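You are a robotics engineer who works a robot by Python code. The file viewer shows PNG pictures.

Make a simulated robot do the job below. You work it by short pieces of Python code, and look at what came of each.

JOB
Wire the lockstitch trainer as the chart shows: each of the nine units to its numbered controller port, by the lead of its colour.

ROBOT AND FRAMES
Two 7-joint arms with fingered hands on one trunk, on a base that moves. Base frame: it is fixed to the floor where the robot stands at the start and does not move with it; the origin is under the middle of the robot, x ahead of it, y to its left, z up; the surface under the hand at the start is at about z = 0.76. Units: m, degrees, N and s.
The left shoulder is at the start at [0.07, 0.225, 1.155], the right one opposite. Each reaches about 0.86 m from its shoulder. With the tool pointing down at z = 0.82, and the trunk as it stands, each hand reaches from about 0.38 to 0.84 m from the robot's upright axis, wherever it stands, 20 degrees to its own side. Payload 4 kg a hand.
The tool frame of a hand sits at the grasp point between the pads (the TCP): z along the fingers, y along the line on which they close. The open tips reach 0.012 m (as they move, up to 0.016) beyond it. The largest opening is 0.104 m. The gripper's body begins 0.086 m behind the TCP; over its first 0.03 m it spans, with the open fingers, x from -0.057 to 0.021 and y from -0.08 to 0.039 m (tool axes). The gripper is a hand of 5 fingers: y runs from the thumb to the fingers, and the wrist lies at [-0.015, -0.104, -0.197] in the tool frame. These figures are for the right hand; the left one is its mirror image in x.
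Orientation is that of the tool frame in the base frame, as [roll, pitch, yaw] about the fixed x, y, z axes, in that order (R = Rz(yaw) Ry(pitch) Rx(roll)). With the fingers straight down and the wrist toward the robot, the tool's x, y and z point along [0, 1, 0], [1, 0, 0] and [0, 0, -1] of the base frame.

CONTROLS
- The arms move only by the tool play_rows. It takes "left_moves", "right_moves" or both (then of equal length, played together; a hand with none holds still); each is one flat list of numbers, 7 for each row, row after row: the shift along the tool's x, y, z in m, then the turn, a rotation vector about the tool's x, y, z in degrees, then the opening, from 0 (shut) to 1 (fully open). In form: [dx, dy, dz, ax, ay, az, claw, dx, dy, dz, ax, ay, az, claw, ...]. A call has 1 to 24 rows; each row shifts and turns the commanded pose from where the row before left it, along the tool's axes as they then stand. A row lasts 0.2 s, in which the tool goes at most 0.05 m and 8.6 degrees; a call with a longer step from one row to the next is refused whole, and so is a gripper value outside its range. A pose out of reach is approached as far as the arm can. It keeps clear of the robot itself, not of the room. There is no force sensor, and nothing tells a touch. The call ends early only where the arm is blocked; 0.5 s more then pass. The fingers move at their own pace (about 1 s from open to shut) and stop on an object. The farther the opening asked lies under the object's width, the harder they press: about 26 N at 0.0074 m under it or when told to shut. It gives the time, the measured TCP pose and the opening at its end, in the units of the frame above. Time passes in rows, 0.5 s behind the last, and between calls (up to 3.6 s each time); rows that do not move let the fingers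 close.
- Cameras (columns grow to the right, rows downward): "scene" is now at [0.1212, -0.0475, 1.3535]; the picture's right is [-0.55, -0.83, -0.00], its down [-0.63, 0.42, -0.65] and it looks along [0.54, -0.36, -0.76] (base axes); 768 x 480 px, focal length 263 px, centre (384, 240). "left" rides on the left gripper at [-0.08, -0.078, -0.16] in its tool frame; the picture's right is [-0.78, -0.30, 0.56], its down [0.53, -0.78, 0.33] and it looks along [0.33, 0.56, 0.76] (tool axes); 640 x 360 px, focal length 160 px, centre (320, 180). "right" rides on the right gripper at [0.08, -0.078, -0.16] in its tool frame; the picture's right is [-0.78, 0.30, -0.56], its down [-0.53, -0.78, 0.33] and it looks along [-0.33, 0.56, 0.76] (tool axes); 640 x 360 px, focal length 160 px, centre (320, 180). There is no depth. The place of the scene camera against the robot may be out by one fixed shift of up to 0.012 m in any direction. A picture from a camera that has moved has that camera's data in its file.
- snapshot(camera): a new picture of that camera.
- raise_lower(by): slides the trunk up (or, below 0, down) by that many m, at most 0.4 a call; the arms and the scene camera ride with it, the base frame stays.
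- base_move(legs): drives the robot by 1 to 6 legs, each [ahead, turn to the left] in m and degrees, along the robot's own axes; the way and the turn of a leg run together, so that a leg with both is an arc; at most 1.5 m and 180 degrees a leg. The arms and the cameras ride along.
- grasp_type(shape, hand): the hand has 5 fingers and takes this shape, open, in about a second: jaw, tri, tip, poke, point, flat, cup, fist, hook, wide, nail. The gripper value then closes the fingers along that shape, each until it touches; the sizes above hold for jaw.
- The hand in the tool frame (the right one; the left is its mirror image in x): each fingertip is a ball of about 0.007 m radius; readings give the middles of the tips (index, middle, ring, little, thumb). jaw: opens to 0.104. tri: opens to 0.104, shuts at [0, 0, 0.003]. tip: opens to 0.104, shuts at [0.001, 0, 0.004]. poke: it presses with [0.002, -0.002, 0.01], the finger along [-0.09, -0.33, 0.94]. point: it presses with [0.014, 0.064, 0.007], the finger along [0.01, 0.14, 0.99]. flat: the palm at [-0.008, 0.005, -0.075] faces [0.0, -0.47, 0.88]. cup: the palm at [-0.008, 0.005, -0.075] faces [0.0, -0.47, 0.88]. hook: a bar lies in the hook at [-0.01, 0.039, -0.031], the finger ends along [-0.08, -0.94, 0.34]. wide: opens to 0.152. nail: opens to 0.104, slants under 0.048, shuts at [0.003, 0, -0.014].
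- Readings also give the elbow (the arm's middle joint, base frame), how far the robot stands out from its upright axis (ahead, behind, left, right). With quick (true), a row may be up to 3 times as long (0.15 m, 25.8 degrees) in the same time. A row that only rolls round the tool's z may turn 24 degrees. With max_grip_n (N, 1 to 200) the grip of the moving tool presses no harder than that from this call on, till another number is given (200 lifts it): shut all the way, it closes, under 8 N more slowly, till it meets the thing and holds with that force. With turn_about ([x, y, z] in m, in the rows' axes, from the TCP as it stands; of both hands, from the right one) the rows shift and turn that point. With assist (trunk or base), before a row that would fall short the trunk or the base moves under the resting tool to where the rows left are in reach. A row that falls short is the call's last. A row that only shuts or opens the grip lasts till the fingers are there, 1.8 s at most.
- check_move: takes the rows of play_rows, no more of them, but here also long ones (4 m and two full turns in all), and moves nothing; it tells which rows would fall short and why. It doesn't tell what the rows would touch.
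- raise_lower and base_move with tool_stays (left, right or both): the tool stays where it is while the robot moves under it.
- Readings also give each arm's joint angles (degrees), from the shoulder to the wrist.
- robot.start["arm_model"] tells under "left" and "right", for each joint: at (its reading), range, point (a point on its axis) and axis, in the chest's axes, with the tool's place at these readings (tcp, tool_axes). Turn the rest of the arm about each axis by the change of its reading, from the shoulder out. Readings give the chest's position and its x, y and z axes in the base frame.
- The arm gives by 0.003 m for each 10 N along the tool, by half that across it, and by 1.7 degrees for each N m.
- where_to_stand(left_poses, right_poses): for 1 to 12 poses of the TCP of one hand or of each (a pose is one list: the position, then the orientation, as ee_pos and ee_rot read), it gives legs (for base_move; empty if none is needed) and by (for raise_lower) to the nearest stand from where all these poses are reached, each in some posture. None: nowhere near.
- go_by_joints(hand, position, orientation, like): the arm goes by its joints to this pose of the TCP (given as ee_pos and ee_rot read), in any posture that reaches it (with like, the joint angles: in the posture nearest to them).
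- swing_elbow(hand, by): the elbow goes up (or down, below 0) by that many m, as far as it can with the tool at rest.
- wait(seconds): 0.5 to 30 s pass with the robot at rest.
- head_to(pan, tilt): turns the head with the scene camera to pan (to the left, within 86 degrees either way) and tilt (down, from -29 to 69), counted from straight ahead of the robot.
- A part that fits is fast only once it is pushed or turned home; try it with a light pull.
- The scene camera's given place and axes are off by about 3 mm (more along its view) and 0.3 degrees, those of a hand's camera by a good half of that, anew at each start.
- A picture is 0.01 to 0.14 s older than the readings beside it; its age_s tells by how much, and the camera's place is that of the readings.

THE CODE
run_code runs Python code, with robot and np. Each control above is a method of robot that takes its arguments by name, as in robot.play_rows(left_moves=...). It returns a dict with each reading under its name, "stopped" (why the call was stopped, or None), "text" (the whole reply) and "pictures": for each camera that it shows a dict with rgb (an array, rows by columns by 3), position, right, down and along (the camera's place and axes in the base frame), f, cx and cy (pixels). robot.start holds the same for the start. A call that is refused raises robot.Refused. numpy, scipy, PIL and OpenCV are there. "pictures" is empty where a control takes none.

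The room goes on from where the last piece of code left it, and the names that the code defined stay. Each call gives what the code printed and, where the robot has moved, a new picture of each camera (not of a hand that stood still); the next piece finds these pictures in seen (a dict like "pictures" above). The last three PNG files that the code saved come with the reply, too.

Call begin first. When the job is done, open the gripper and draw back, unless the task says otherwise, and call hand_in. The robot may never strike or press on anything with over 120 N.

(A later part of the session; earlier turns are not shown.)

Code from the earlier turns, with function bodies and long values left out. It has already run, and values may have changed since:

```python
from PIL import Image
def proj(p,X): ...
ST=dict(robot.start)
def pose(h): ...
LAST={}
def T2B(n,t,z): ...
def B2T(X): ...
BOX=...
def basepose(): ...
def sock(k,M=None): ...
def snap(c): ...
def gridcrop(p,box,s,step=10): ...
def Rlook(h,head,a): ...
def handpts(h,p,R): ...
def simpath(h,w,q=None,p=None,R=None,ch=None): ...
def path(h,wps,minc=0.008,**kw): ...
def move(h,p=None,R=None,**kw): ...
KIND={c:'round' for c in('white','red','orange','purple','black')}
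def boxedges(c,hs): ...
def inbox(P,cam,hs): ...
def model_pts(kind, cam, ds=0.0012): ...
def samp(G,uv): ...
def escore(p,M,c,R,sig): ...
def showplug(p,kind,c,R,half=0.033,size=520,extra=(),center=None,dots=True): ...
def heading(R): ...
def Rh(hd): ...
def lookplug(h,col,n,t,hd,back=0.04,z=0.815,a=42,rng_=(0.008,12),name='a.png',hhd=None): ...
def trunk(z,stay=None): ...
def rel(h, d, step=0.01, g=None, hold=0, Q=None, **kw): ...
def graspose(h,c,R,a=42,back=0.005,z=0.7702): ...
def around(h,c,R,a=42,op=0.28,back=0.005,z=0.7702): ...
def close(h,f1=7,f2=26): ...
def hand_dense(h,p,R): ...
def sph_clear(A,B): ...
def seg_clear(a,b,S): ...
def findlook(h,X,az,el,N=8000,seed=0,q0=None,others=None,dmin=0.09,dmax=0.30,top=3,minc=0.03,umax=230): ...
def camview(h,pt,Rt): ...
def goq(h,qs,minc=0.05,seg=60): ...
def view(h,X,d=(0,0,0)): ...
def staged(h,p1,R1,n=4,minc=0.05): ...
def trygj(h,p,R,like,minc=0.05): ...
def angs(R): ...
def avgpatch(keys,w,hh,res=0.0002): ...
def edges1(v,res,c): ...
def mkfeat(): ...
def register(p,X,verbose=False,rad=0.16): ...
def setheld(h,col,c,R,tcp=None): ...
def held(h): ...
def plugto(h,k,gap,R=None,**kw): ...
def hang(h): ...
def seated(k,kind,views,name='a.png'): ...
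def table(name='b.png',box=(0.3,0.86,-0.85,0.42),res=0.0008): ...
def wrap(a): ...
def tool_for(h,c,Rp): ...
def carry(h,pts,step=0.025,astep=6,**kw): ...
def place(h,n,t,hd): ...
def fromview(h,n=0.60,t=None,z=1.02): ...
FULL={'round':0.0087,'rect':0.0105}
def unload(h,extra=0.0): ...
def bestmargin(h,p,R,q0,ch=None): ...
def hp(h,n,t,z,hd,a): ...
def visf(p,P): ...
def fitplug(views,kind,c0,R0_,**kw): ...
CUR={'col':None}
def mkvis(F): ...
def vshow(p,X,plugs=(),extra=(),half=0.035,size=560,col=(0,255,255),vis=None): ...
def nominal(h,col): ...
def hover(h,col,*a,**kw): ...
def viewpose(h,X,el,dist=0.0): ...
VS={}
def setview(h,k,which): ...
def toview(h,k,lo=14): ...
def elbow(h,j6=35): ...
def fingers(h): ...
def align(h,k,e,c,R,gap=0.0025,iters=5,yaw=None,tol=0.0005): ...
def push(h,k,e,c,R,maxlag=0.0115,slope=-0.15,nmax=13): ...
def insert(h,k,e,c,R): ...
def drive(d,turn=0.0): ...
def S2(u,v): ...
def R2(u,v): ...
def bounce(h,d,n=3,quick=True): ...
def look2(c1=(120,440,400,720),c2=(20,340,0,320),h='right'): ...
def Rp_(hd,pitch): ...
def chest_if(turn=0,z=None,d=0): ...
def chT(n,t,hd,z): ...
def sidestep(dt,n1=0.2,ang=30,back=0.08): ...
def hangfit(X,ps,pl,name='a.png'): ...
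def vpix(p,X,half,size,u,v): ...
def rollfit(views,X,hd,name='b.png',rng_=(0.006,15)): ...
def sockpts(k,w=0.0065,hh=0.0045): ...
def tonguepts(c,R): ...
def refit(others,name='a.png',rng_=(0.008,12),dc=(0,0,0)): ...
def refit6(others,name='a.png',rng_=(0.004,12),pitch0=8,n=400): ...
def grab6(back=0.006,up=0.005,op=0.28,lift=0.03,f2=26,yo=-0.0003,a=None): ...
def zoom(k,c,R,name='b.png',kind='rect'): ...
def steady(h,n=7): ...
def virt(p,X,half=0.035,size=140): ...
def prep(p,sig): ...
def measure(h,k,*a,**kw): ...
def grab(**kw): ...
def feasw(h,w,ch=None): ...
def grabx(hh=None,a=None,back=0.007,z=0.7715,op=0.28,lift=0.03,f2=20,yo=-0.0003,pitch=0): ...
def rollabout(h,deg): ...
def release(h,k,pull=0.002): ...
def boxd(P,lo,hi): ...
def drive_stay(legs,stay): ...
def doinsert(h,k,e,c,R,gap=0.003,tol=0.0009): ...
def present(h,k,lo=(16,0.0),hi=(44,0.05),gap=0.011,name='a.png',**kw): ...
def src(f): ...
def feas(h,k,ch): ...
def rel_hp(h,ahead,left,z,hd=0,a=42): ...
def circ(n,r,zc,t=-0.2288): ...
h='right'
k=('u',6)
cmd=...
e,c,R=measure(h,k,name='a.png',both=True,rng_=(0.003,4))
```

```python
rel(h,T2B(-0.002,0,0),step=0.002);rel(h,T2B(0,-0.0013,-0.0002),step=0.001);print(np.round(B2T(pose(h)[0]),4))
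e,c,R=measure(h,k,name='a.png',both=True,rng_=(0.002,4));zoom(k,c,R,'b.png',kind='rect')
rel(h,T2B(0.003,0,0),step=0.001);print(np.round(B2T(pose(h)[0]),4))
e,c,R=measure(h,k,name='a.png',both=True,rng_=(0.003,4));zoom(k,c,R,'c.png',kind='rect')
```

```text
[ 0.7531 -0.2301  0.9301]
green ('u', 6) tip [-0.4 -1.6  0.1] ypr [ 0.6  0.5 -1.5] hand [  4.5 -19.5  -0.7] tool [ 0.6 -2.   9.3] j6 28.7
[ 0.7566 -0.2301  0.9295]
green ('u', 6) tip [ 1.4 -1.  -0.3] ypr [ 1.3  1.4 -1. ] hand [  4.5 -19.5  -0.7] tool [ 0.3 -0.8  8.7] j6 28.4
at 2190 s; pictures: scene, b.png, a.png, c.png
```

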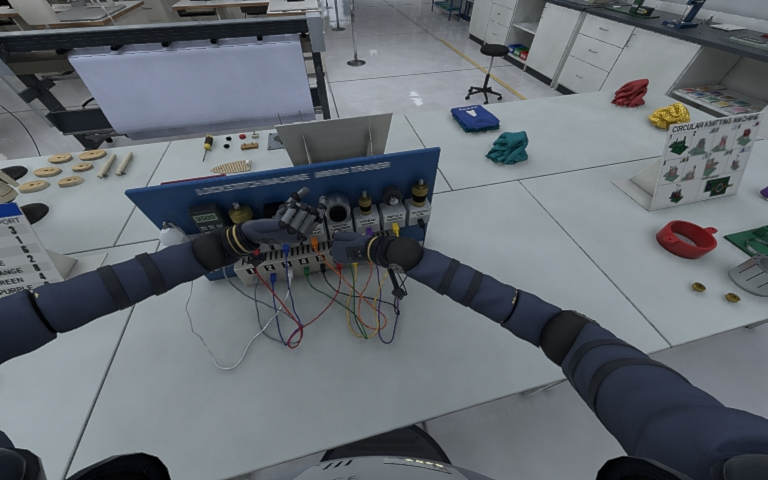

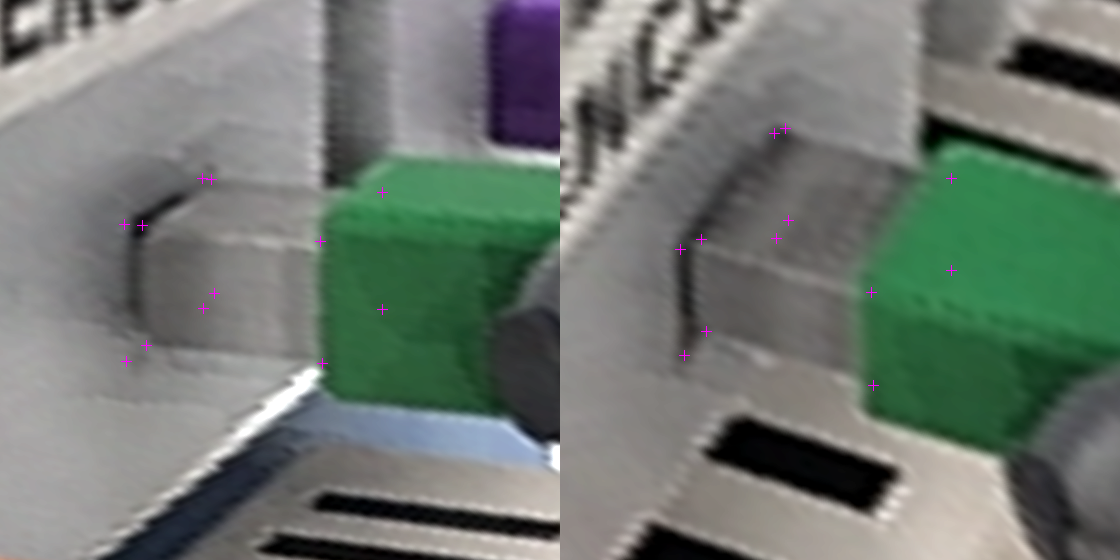

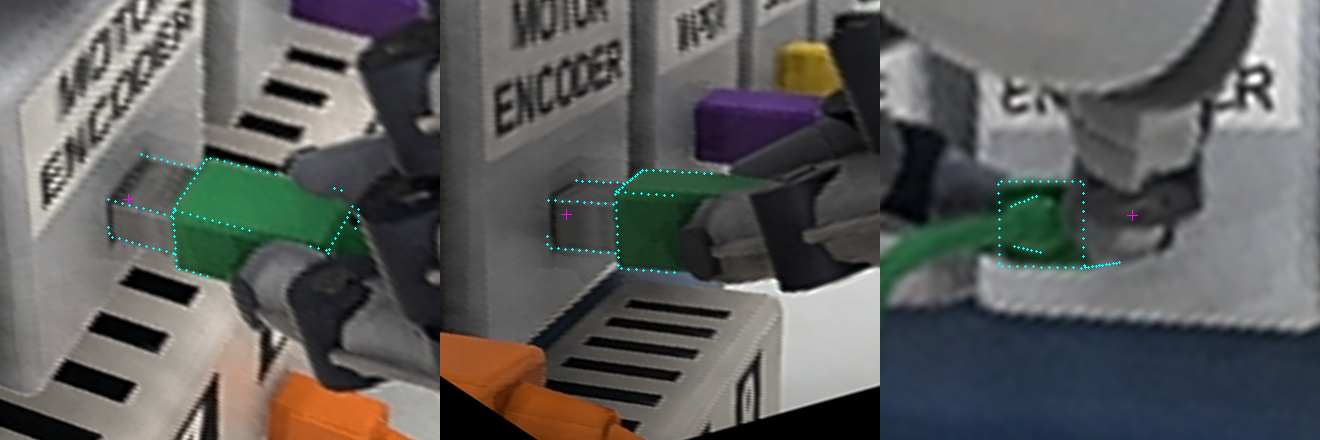

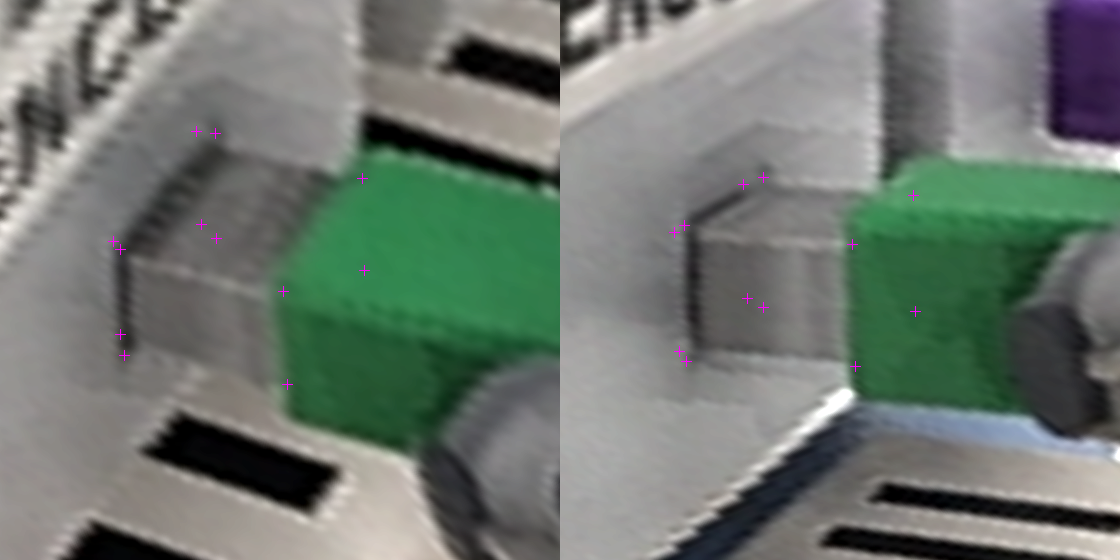

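```python
cmd=0.0028
for i in range(8):
    rear=B2T(c-R[:,0]*0.008-sock(k))[1:]
    lat=np.clip(-0.4*rear,-0.0007,0.0007) if i else np.array([0.0004,0])
    rel(h,T2B(0.003,lat[0],lat[1]),step=0.0015,max_grip_n=(15 if i==0 else 20));cmd+=0.003
    e,c,R=measure(h,k,name='b.png',n=200,both=True,rng_=(0.004,4))
    print('   cmd %.1f'%(cmd*1000),'rear',np.round(B2T(c-R[:,0]*0.008-sock(k))[1:]*1000,1),ST[h+'_grip_width'])
    if e[0]>FULL['rect'] or cmd-e[0]>0.0125: break
LAST['lag']=cmd-e[0]
V=LAST['m'][0];Xq=sock(k)+T2B(-0.03,0,0.04)
Image.fromarray(np.hstack([vshow(p,Xq,half=0.075,size=560) for p in V[:2]])).save('a.png')
```

```text
green ('u', 6) tip [ 3.  -0.6 -0.1] ypr [1.1 2.4 0.8] hand [  4.6 -19.5  -0.7] tool [-1.4 -1.4  8.9] j6 28.2
   cmd 5.8 rear [-1.2  1.3] 0.0112
green ('u', 6) tip [ 5.5 -1.1 -0.4] ypr [0.7 1.4 0.5] hand [  4.5 -19.5  -0.7] tool [-0.5 -1.3  9. ] j6 28.0
   cmd 8.8 rear [-1.5  0.4] 0.0103
green ('u', 6) tip [5.9 1.2 0.5] ypr [-0.1  0.4  1.2] hand [  4.4 -19.5  -0.8] tool [ 0.2 -0.9  7.9] j6 27.9
   cmd 11.8 rear [1.3 0.7] 0.0103
green ('u', 6) tip [6.3 1.3 0.7] ypr [-1.2  1.1  1.7] hand [  4.5 -19.4  -0.6] tool [-0.2  1.3  7.3] j6 27.9
   cmd 14.8 rear [2.  1.3] 0.0108
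green ('u', 6) tip [ 9.3 -0.5  0.2] ypr [-2.8  0.6  1.7] hand [  4.4 -19.4  -0.5] tool [0.1 0.5 6. ] j6 27.4
   cmd 17.8 rear [1.2 0.5] 0.0108
green ('u', 6) tip [10.5 -0.2  0.5] ypr [-4.7 -0.6  0.8] hand [  4.8 -19.7  -0.7] tool [-0.6  1.6  7.6] j6 26.6
   cmd 20.8 rear [2.5 0.1] 0.0108
green ('u', 6) tip [10.5 -0.2  0.6] ypr [-5.2 -1.   0.4] hand [  4.8 -19.6  -0.8] tool [1.6 2.2 5.8] j6 26.5
   cmd 23.8 rear [2.8 0.1] 0.0121
at 2207 s; pictures: scene, right, left, b.png, a.png
```

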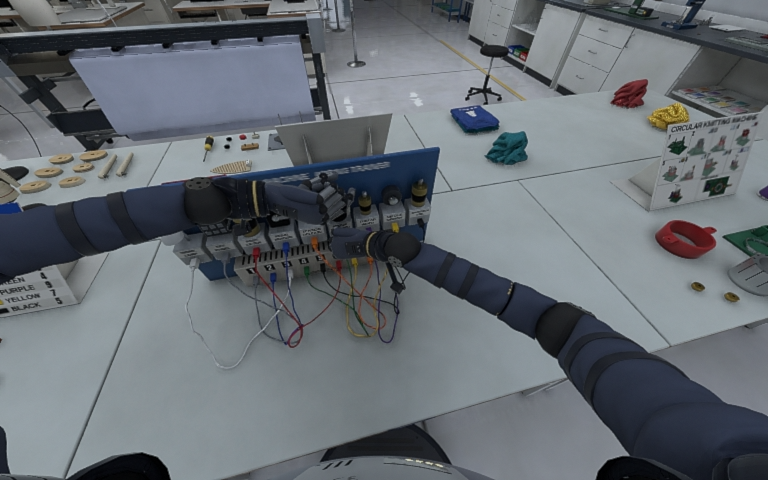

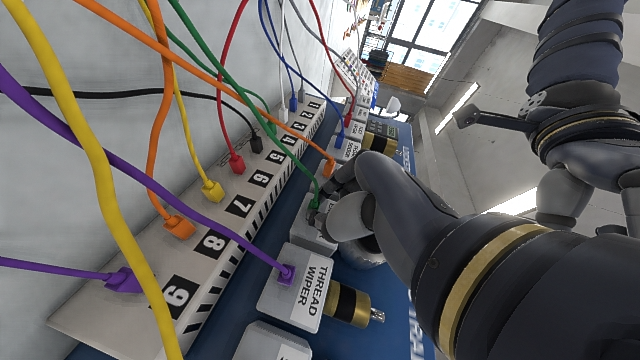

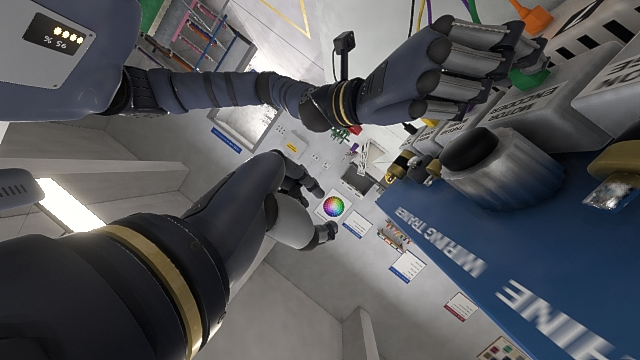

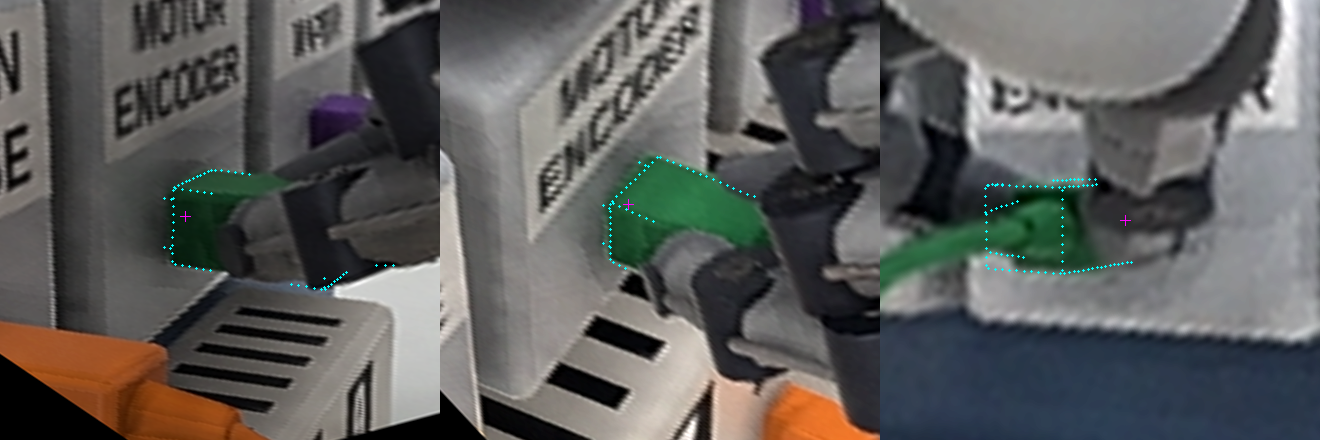

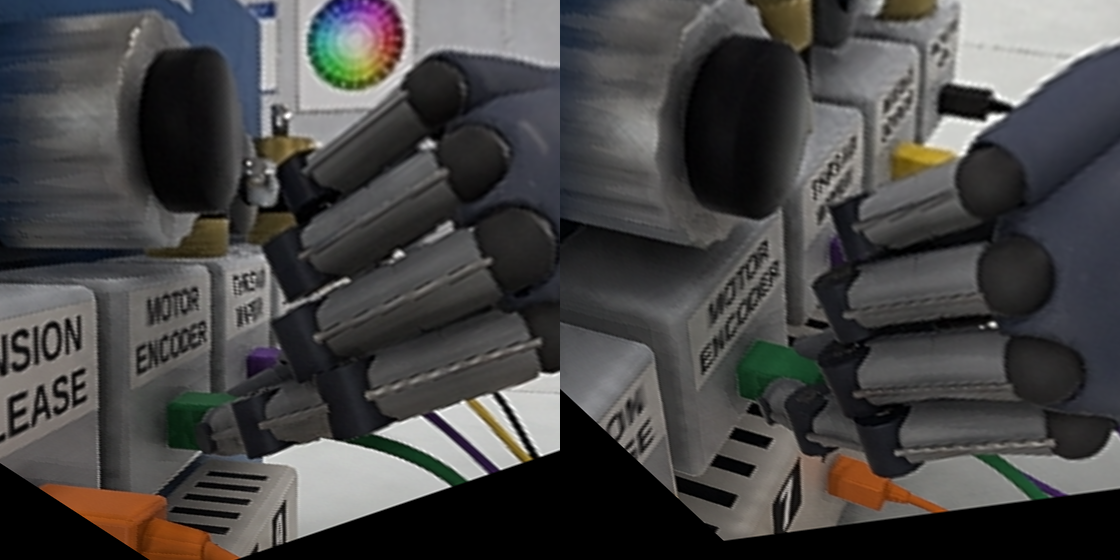

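```python
rel(h,T2B(-0.004,-0.0015,0),step=0.0015);cmd-=0.004
e,c,R=measure(h,k,name='b.png',n=200,both=True,rng_=(0.004,5))
rear=B2T(c-R[:,0]*0.008-sock(k))[1:];print('rear',np.round(rear*1000,1))
lat=np.clip(-0.8*rear,-0.002,0.002)
rel(h,T2B(0.0025,lat[0],lat[1]),step=0.001);cmd+=0.0025
e,c,R=measure(h,k,name='b.png',n=200,both=True,rng_=(0.004,5))
rear=B2T(c-R[:,0]*0.008-sock(k))[1:];print('rear',np.round(rear*1000,1),ST[h+'_grip_width'],np.round(B2T(pose(h)[0]),4))
zoom(k,c,R,'a.png',kind='round')
```

```text
green ('u', 6) tip [10.1 -0.8  0.7] ypr [-6.7 -1.7 -0.7] hand [  4.8 -19.8  -0.5] tool [0.6 2.4 5.7] j6 26.6
rear [ 3.1 -0.3]
green ('u', 6) tip [ 9.5 -1.1  0.8] ypr [-8.6 -1.7 -0.3] hand [  4.8 -19.7  -0.5] tool [2.1 3.6 6.1] j6 26.5
rear [ 3.8 -0.2] 0.0119 [ 0.7689 -0.23    0.9298]
at 2211 s; pictures: scene, b.png, a.png
```

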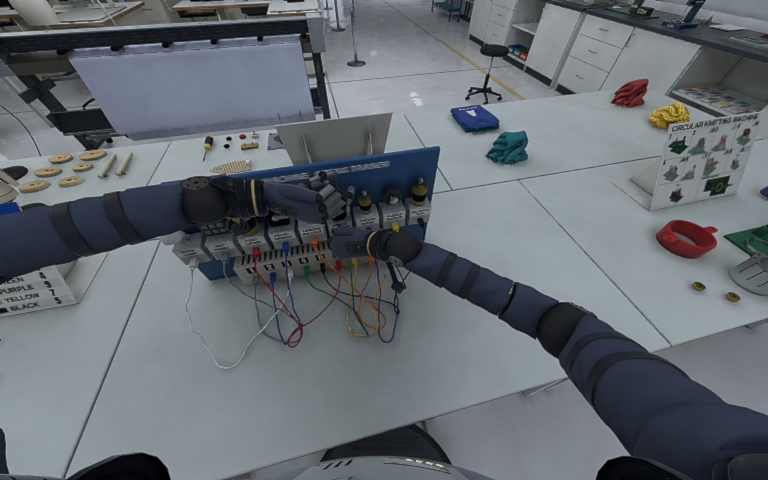

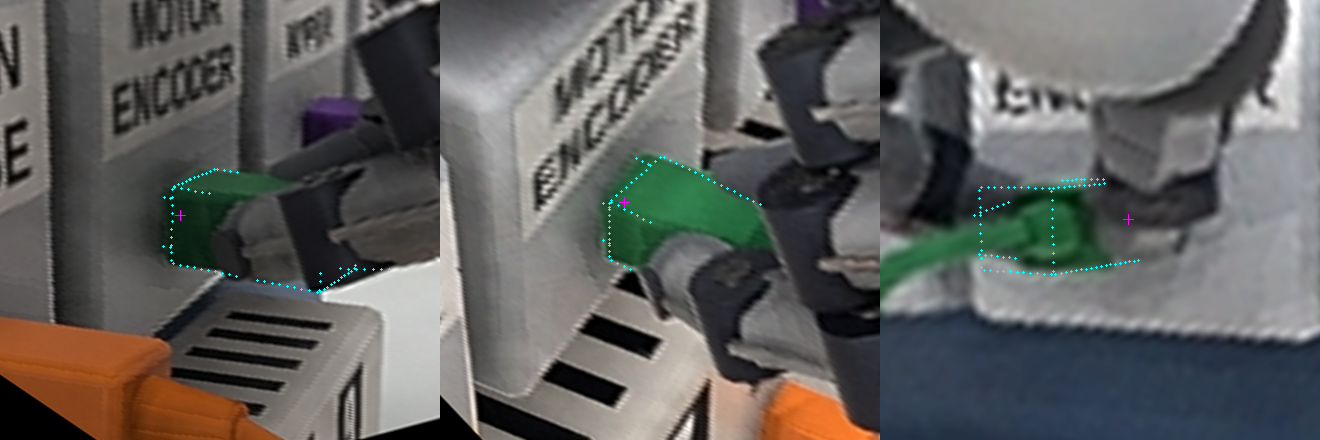

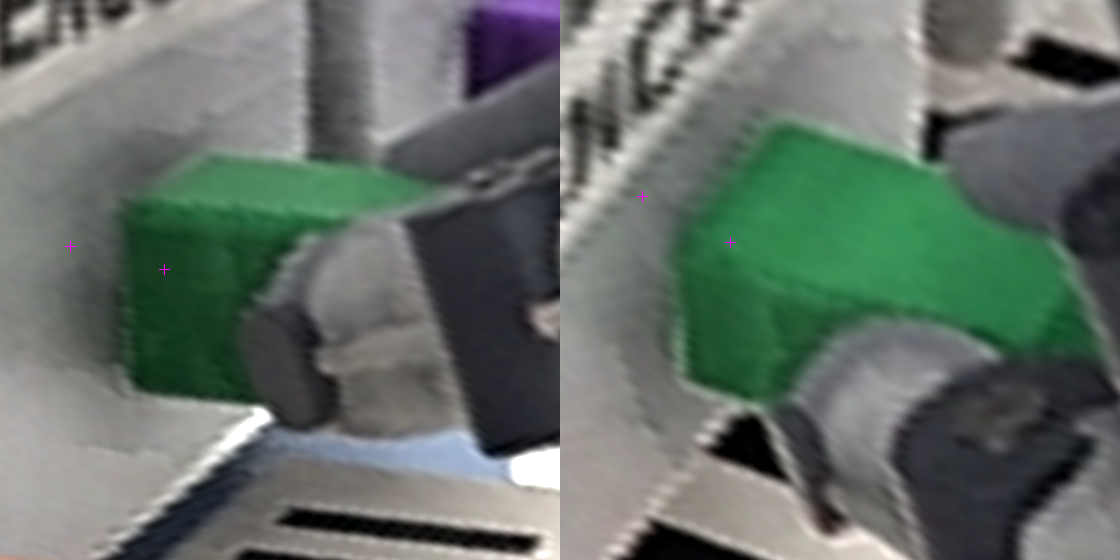

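```python
rel(h,T2B(0,0.003,0),step=0.0015)
setheld(h,'green',sock(k)-T2B(0.013,0,0),Rh(0))
if VS['at']!='lo': setview('left',k,'lo')
LAST['lag']=0.0075
release(h,k)
```

```text
green ('u', 6) tip [10.9  0.1  0.8] ypr [-2.1 -1.6 -2.1] hand [  4.6 -19.7  -0.6] tool [0.5 1.3 7.4] j6 26.9
('u', 6) seated: gap mm -0.2 [-0.3  0.1] [-0.1  0.3 -0.9]
at 2219 s; pictures: scene, right, left, c.png
```

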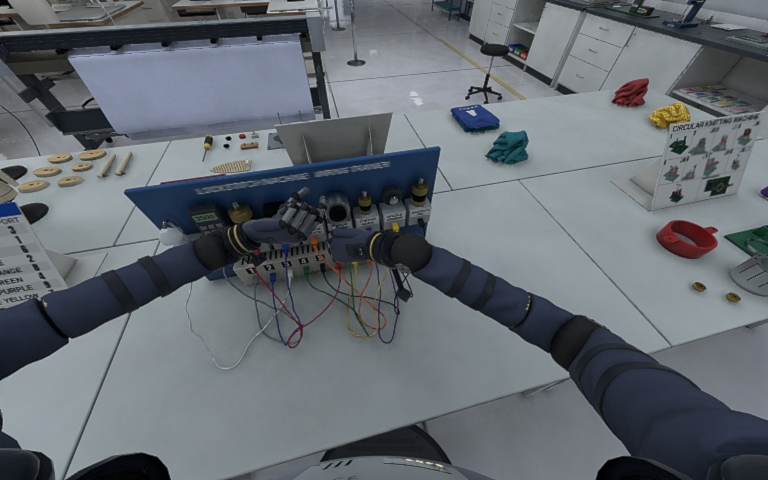

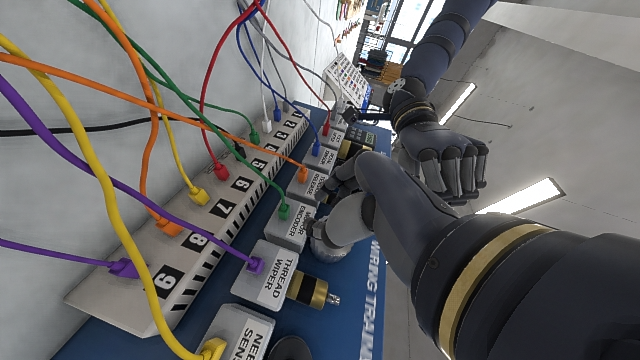

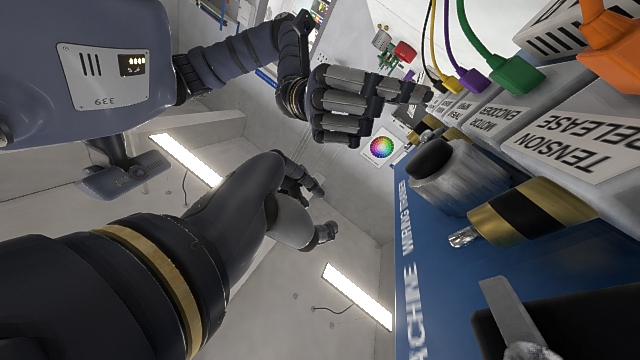

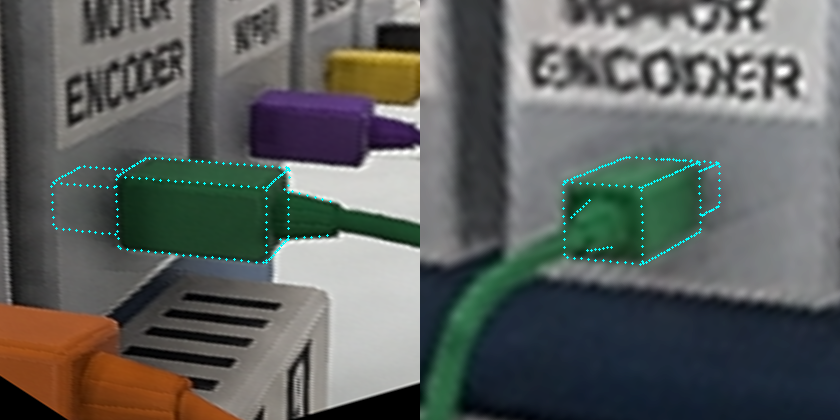

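```python
BOX['w6']=([0.745,-0.239,0.915],[0.79,-0.219,0.935])
path('right',[(pose('right')[0]+T2B(-0.05,-0.04,0.03),None),hp('right',0.58,-0.55,1.02,-14,42)])
print(ST['right_joint angles'])
def insp(o,t,el=62,dist=0.035,z=0.90):
    return viewpose(o,T2B(0.775,t,z),el,dist)
for t_ in (-0.33,-0.25,-0.15,-0.05):
    p_,R_=insp('left',t_);cam=camview('left',p_,R_);cam.update(f=160,cx=320,cy=180)
    print(t_,np.round(B2T(p_),3),np.round(B2T(cam['position']),3),feasw('left',[insp('left',-0.23),(p_,R_)]))
    print('   ',[(i,np.round(proj(cam,sock(('p',i)))).astype(int).tolist()) for i in range(1,10)])
```

```text
[30.2, 80.6, -43.3, 127.2, -97.1, 31.2, 115.0]
[ 107.   22. -124.   99.  -11.    3.    4.] 0.0 21 {'trainer': 0.048, 'w4': 0.042, 'w3': 0.031}
-0.33 [ 0.72  -0.421  1.09 ] [ 0.699 -0.226  1.1  ] True
    [(1, [108, 345]), (2, [51, 386]), (3, [-56, 462]), (4, [-314, 645]), (5, [-1878, 1754]), (6, [1738, -809]), (7, [845, -176]), (8, [637, -30]), (9, [545, 36])]
[ 109.   36. -125.  108.  -14.    7.    0.] 0.0 21 {'trainer': 0.048, 'w4': 0.042, 'w3': 0.031}
-0.25 [ 0.72  -0.341  1.09 ] [ 0.699 -0.146  1.1  ] True
    [(1, [-12, 431]), (2, [-195, 560]), (3, [-881, 1046]), (4, [3502, -2060]), (5, [986, -277]), (6, [686, -64]), (7, [570, 18]), (8, [508, 62]), (9, [469, 90])]
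[ 112.   53. -129.  114.  -18.   16.   -4.] 0.0 18 {'trainer': 0.048, 'w4': 0.042, 'w3': 0.031}
-0.15 [ 0.72  -0.241  1.09 ] [ 0.699 -0.046  1.1  ] True
    [(1, [-1034, 1155]), (2, [2749, -1526]), (3, [944, -247]), (4, [673, -55]), (5, [563, 23]), (6, [504, 65]), (7, [467, 91]), (8, [441, 109]), (9, [423, 123])]
[ 118.   70. -135.  115.  -23.   30.   -8.] 0.0 12 {'trainer': 0.048, 'w4': 0.042, 'w3': 0.031}
-0.05 [ 0.72  -0.141  1.09 ] [0.699 0.054 1.1  ] True
    [(1, [907, -221]), (2, [660, -46]), (3, [557, 28]), (4, [500, 68]), (5, [464, 93]), (6, [440, 111]), (7, [422, 124]), (8, [408, 133]), (9, [397, 141])]
at 2222 s; pictures: scene, right
```

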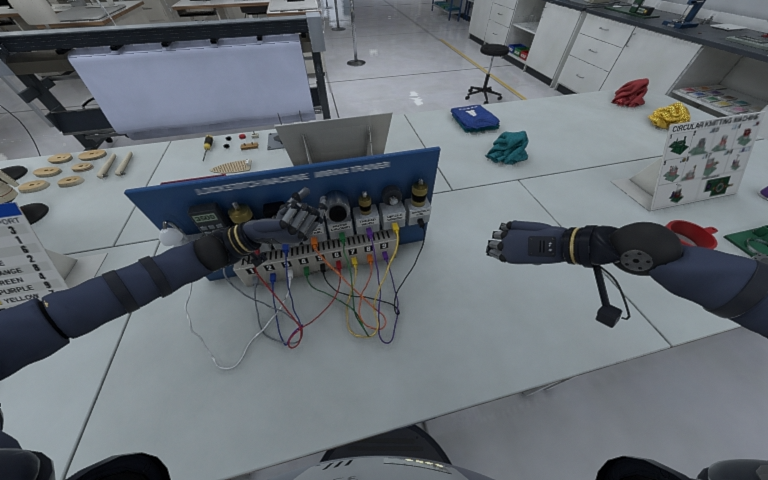

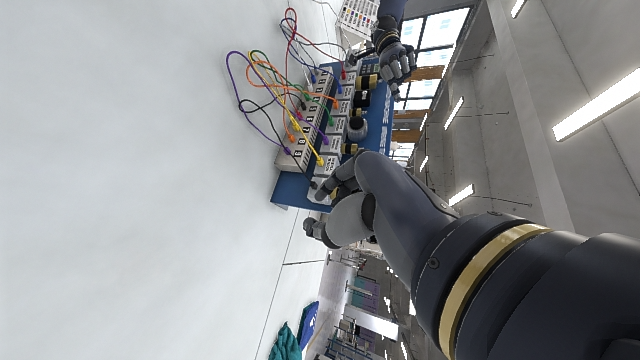

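```python
SC=[]
for t_ in (-0.23,-0.33,-0.27,-0.2,-0.13,-0.06):
    path('left',[insp('left',t_)]);robot.wait(seconds=0.5);SC.append(snap('left'))
print(ST['left_joint angles'])
COLS={1:'grey',2:'blue',3:'white',4:'green',5:'black',6:'red',7:'yellow',8:'orange',9:'purple'}
UCOL={1:'white',2:'grey',3:'red',4:'blue',5:'orange',6:'green',7:'purple',8:'yellow',9:'black'}
def bestviews(k,P,n=2):
    out=[]
    for p in P:
        X=sock(k)-T2B(0.013,0,0);z=(X-p['position'])@p['along']
        if z<0.03: continue
        uv=proj(p,np.array([X,X+T2B(0.025,0,0),X-T2B(0.025,0,0)]))
        if (uv[:,0]<8).any() or (uv[:,0]>632).any() or (uv[:,1]<8).any() or (uv[:,1]>352).any(): continue
        out.append((np.linalg.norm(uv[1]-uv[2]),p))
    out.sort(key=lambda a:-a[0]);return [p for _,p in out[:n]]
def checkrow(row,P,name):
    ims=[]
    for i in range(1,10):
        k_=(row,i);col=(COLS if row=='p' else UCOL)[i];V=bestviews(k_,P)
        if not V: print(k_,'no view');ims.append(np.zeros((300,300,3),np.uint8));continue
        CUR['col']=col;V=[register(p,sock(k_)) for p in V];kind=KIND[col]
        c0=sock(k_)-T2B(0.013,0,0)
        c,R=fitplug([virt(p,c0,0.035,90) for p in V],kind,c0,Rh(0),free=(0,),rng_=(0.006,6),n=40)
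        print(k_,col,'gap %.1f'%(-(B2T(c-sock(k_))[0]+0.013)*1000))
        ims.append(vshow(V[0],c0,[(kind,c0,Rh(0))],half=0.028,size=300))
    ims.append(np.zeros((300,300,3),np.uint8))
    Image.fromarray(np.vstack([np.hstack(ims[:5]),np.hstack(ims[5:])])).save(name)
checkrow('p',SC,'a.png');checkrow('u',SC,'b.png')
```

```text
[115.0, 69.8, -130.5, 115.3, -26.3, 29.2, -4.3]
('p', 1) no view
('p', 2) no view
('p', 3) no view
('p', 4) green gap -0.0
('p', 5) black gap 0.0
('p', 6) red gap 0.3
('p', 7) yellow gap -0.6
('p', 8) orange gap -0.4
('p', 9) purple gap -0.1
('u', 1) no view
('u', 2) no view
('u', 3) no view
('u', 4) blue gap -0.3
('u', 5) orange gap -0.6
('u', 6) green gap -0.4
('u', 7) purple gap 0.0
('u', 8) yellow gap -0.9
('u', 9) black gap -0.6
at 2234 s; pictures: scene, left, a.png, b.png
```

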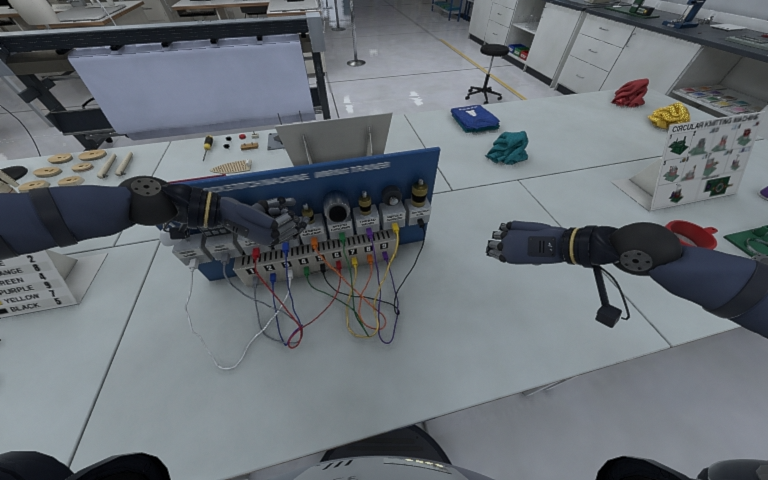

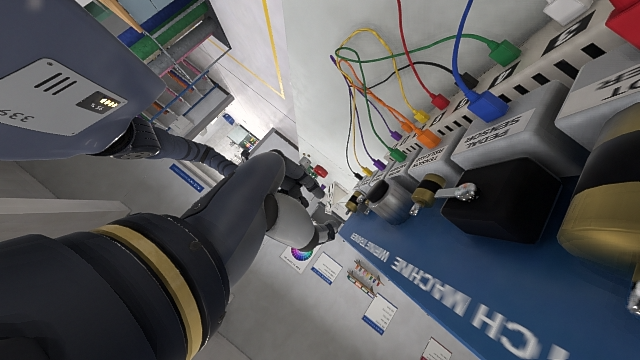

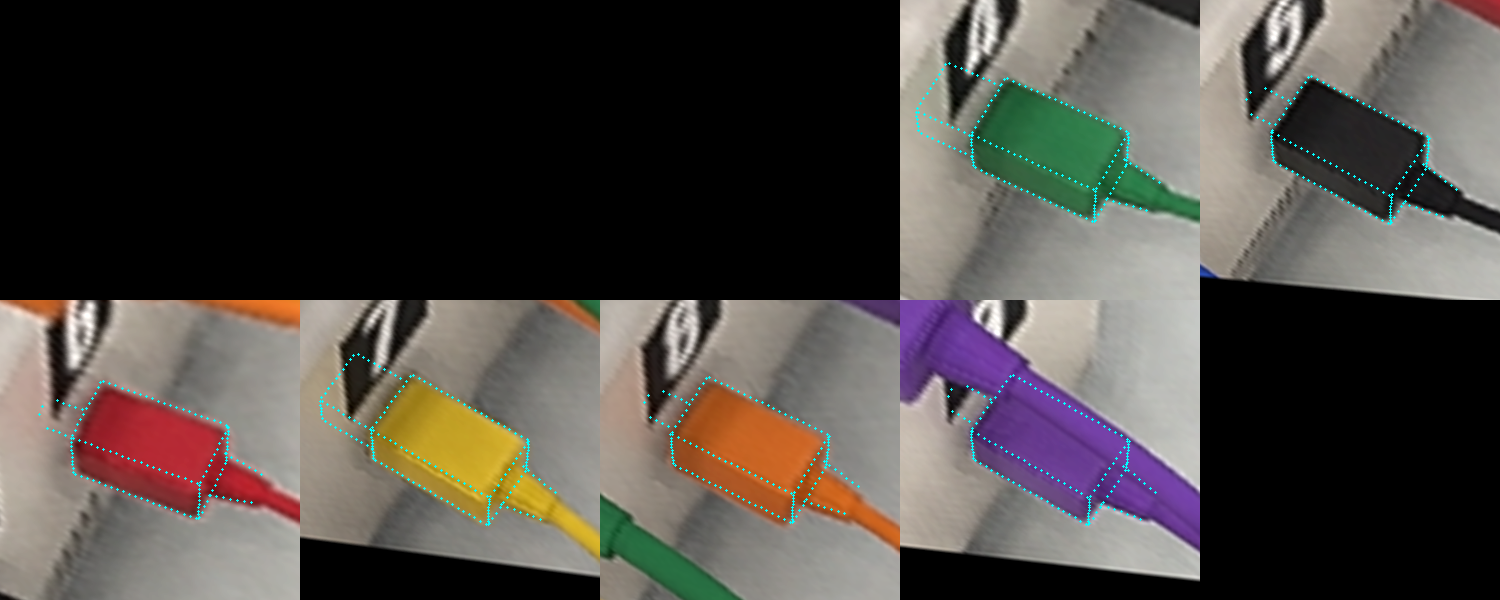

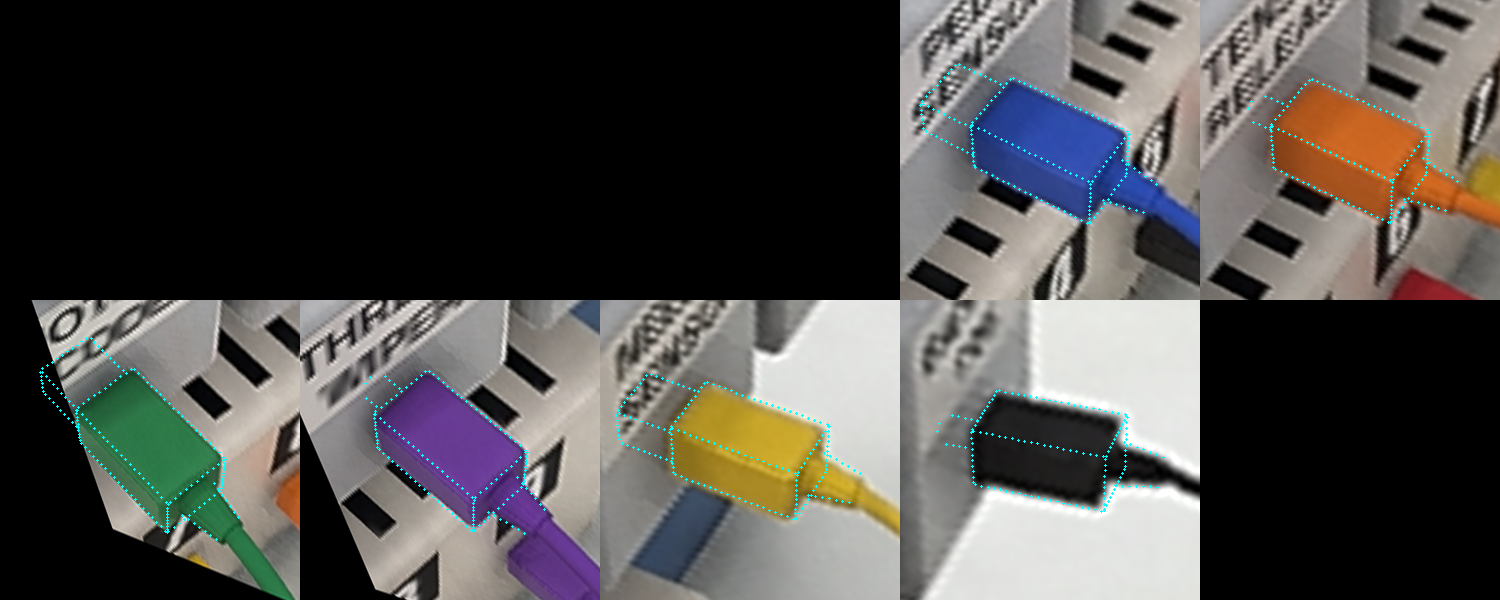

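```python
path('left',[(pose('left')[0]+T2B(-0.06,0.0,0.02),None)])
drive(-0.06);trunk(1.30)
p_,R_=rel_hp('left',0.45,0.17,1.03)
ok=trygj('left',p_,R_,np.array([20,60,-40,120,-110,35,110.]))
path('right',[rel_hp('right',0.45,-0.17,1.03)])
print(ST['left_joint angles'],ST['right_joint angles'],basepose())
```

```text
(array([ 0.1174, -0.1862]), np.float64(-13.704688966609318))
ok [  19.   64.  -35.  134. -125.   44.  133.] [19.4, 63.8, -35.8, 133.7, -124.0, 44.0, 132.2]
[19.5, 63.8, -35.9, 133.8, -124.1, 44.0, 132.2] [28.1, 68.3, -47.1, 134.7, -127.9, 39.0, 139.4] (array([ 0.1163, -0.1848]), np.float64(-13.708109476549822))
at 2243 s; pictures: scene, right, left
```

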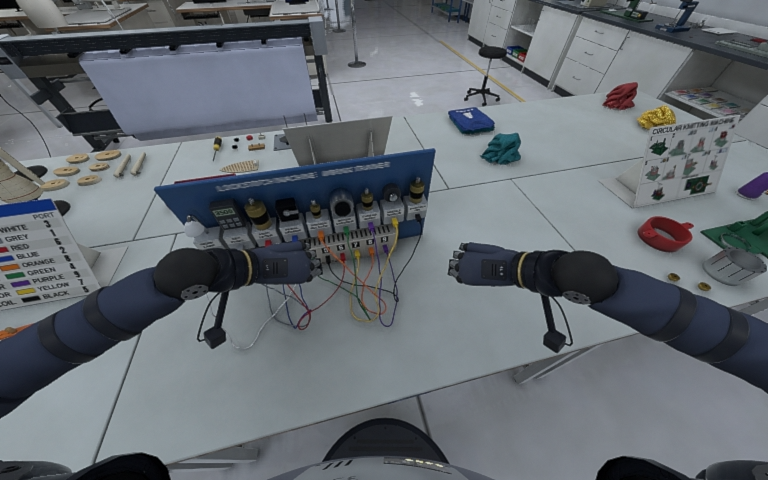

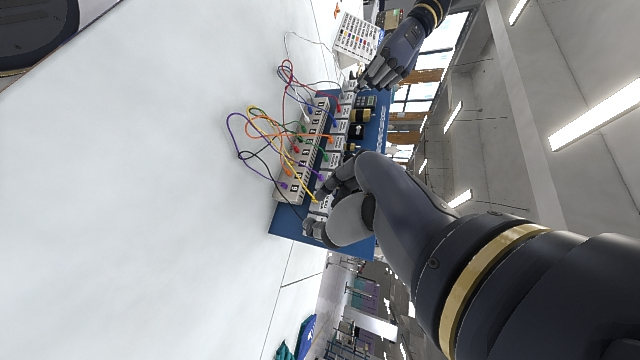

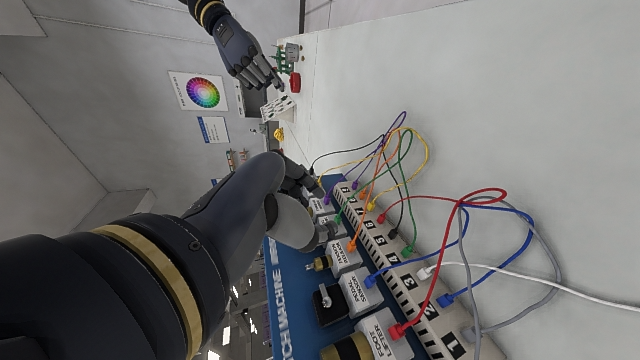

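```python
drive(0,35);drive(0.05)
print(np.round(B2T(pose('left')[0]),3),np.round(B2T(pose('right')[0]),3))
pa,Ra=insp('right',-0.11)
w=[(T2B(0.66,-0.15,1.10),pose('right')[1]),(pa+T2B(-0.03,-0.03,0.02),Ra),insp('right',-0.11),insp('right',-0.05),insp('right',0.01),insp('right',0.06)]
print(feasw('right',w),[round(sph_clear(hand_dense('right',*x),hand_dense('left',*pose('left'))),3) for x in w])
```

```text
(array([ 0.1162, -0.1855]), np.float64(21.430050285964814))
(array([ 0.164 , -0.1664]), np.float64(21.412866887799755))
[0.521 0.157 1.03 ] [ 0.642 -0.16   1.032]
[  59.   19.  -64.   89. -113.   42.   64.] 0.0 9 {}
True [np.float64(0.232), np.float64(0.18), np.float64(0.169), np.float64(0.128), np.float64(0.1), np.float64(0.077)]
at 2247 s; pictures: scene, right, left
```

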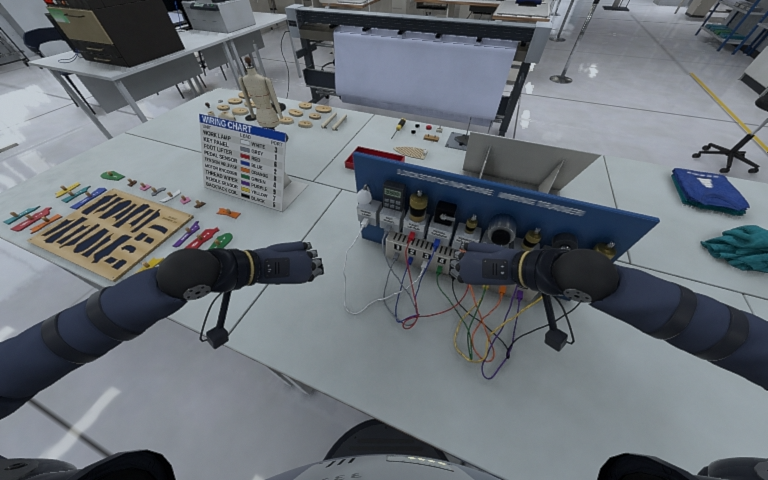

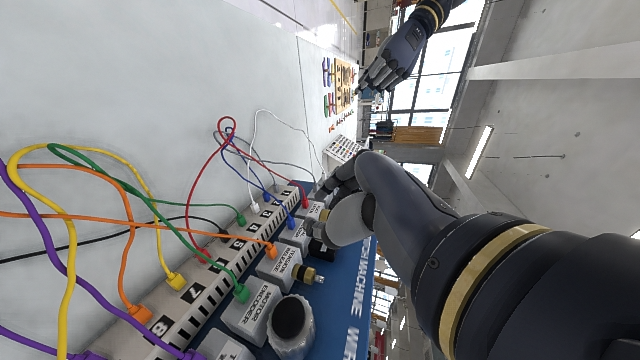

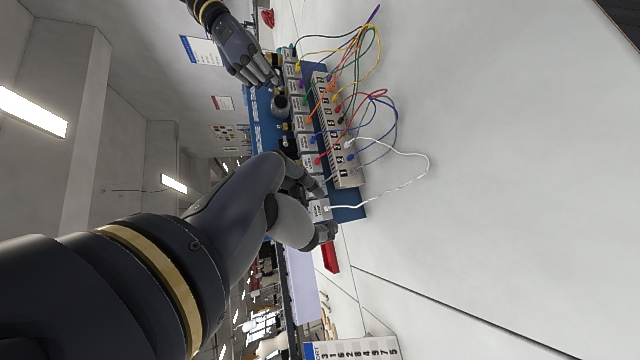

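```python
print([np.round(B2T(x[0]),3) for x in w])
path('left',[(T2B(0.50,0.24,1.02),None)])
path('right',w[:2])
SR=[]
for x in w[2:]:
    path('right',[x]);robot.wait(seconds=0.5);SR.append(snap('right'))
print(ST['right_joint angles'])
checkrow('p',SR,'a.png');checkrow('u',SR,'b.png')
```

```text
[array([ 0.66, -0.15,  1.1 ]), array([ 0.69 , -0.049,  1.11 ]), array([ 0.72 , -0.019,  1.09 ]), array([0.72 , 0.041, 1.09 ]), array([0.72 , 0.101, 1.09 ]), array([0.72 , 0.151, 1.09 ])]
[59.0, 18.7, -63.1, 88.0, -112.9, 42.9, 63.0]
('p', 1) grey gap -0.6
('p', 2) blue gap -0.1
('p', 3) white gap 0.0
('p', 4) no view
('p', 5) no view
('p', 6) no view
('p', 7) no view
('p', 8) no view
('p', 9) no view
('u', 1) white gap -0.5
('u', 2) grey gap -0.8
('u', 3) red gap -0.4
('u', 4) blue gap -0.3
('u', 5) no view
('u', 6) no view
('u', 7) no view
('u', 8) no view
('u', 9) no view
at 2257 s; pictures: scene, right, left, a.png, b.png
```

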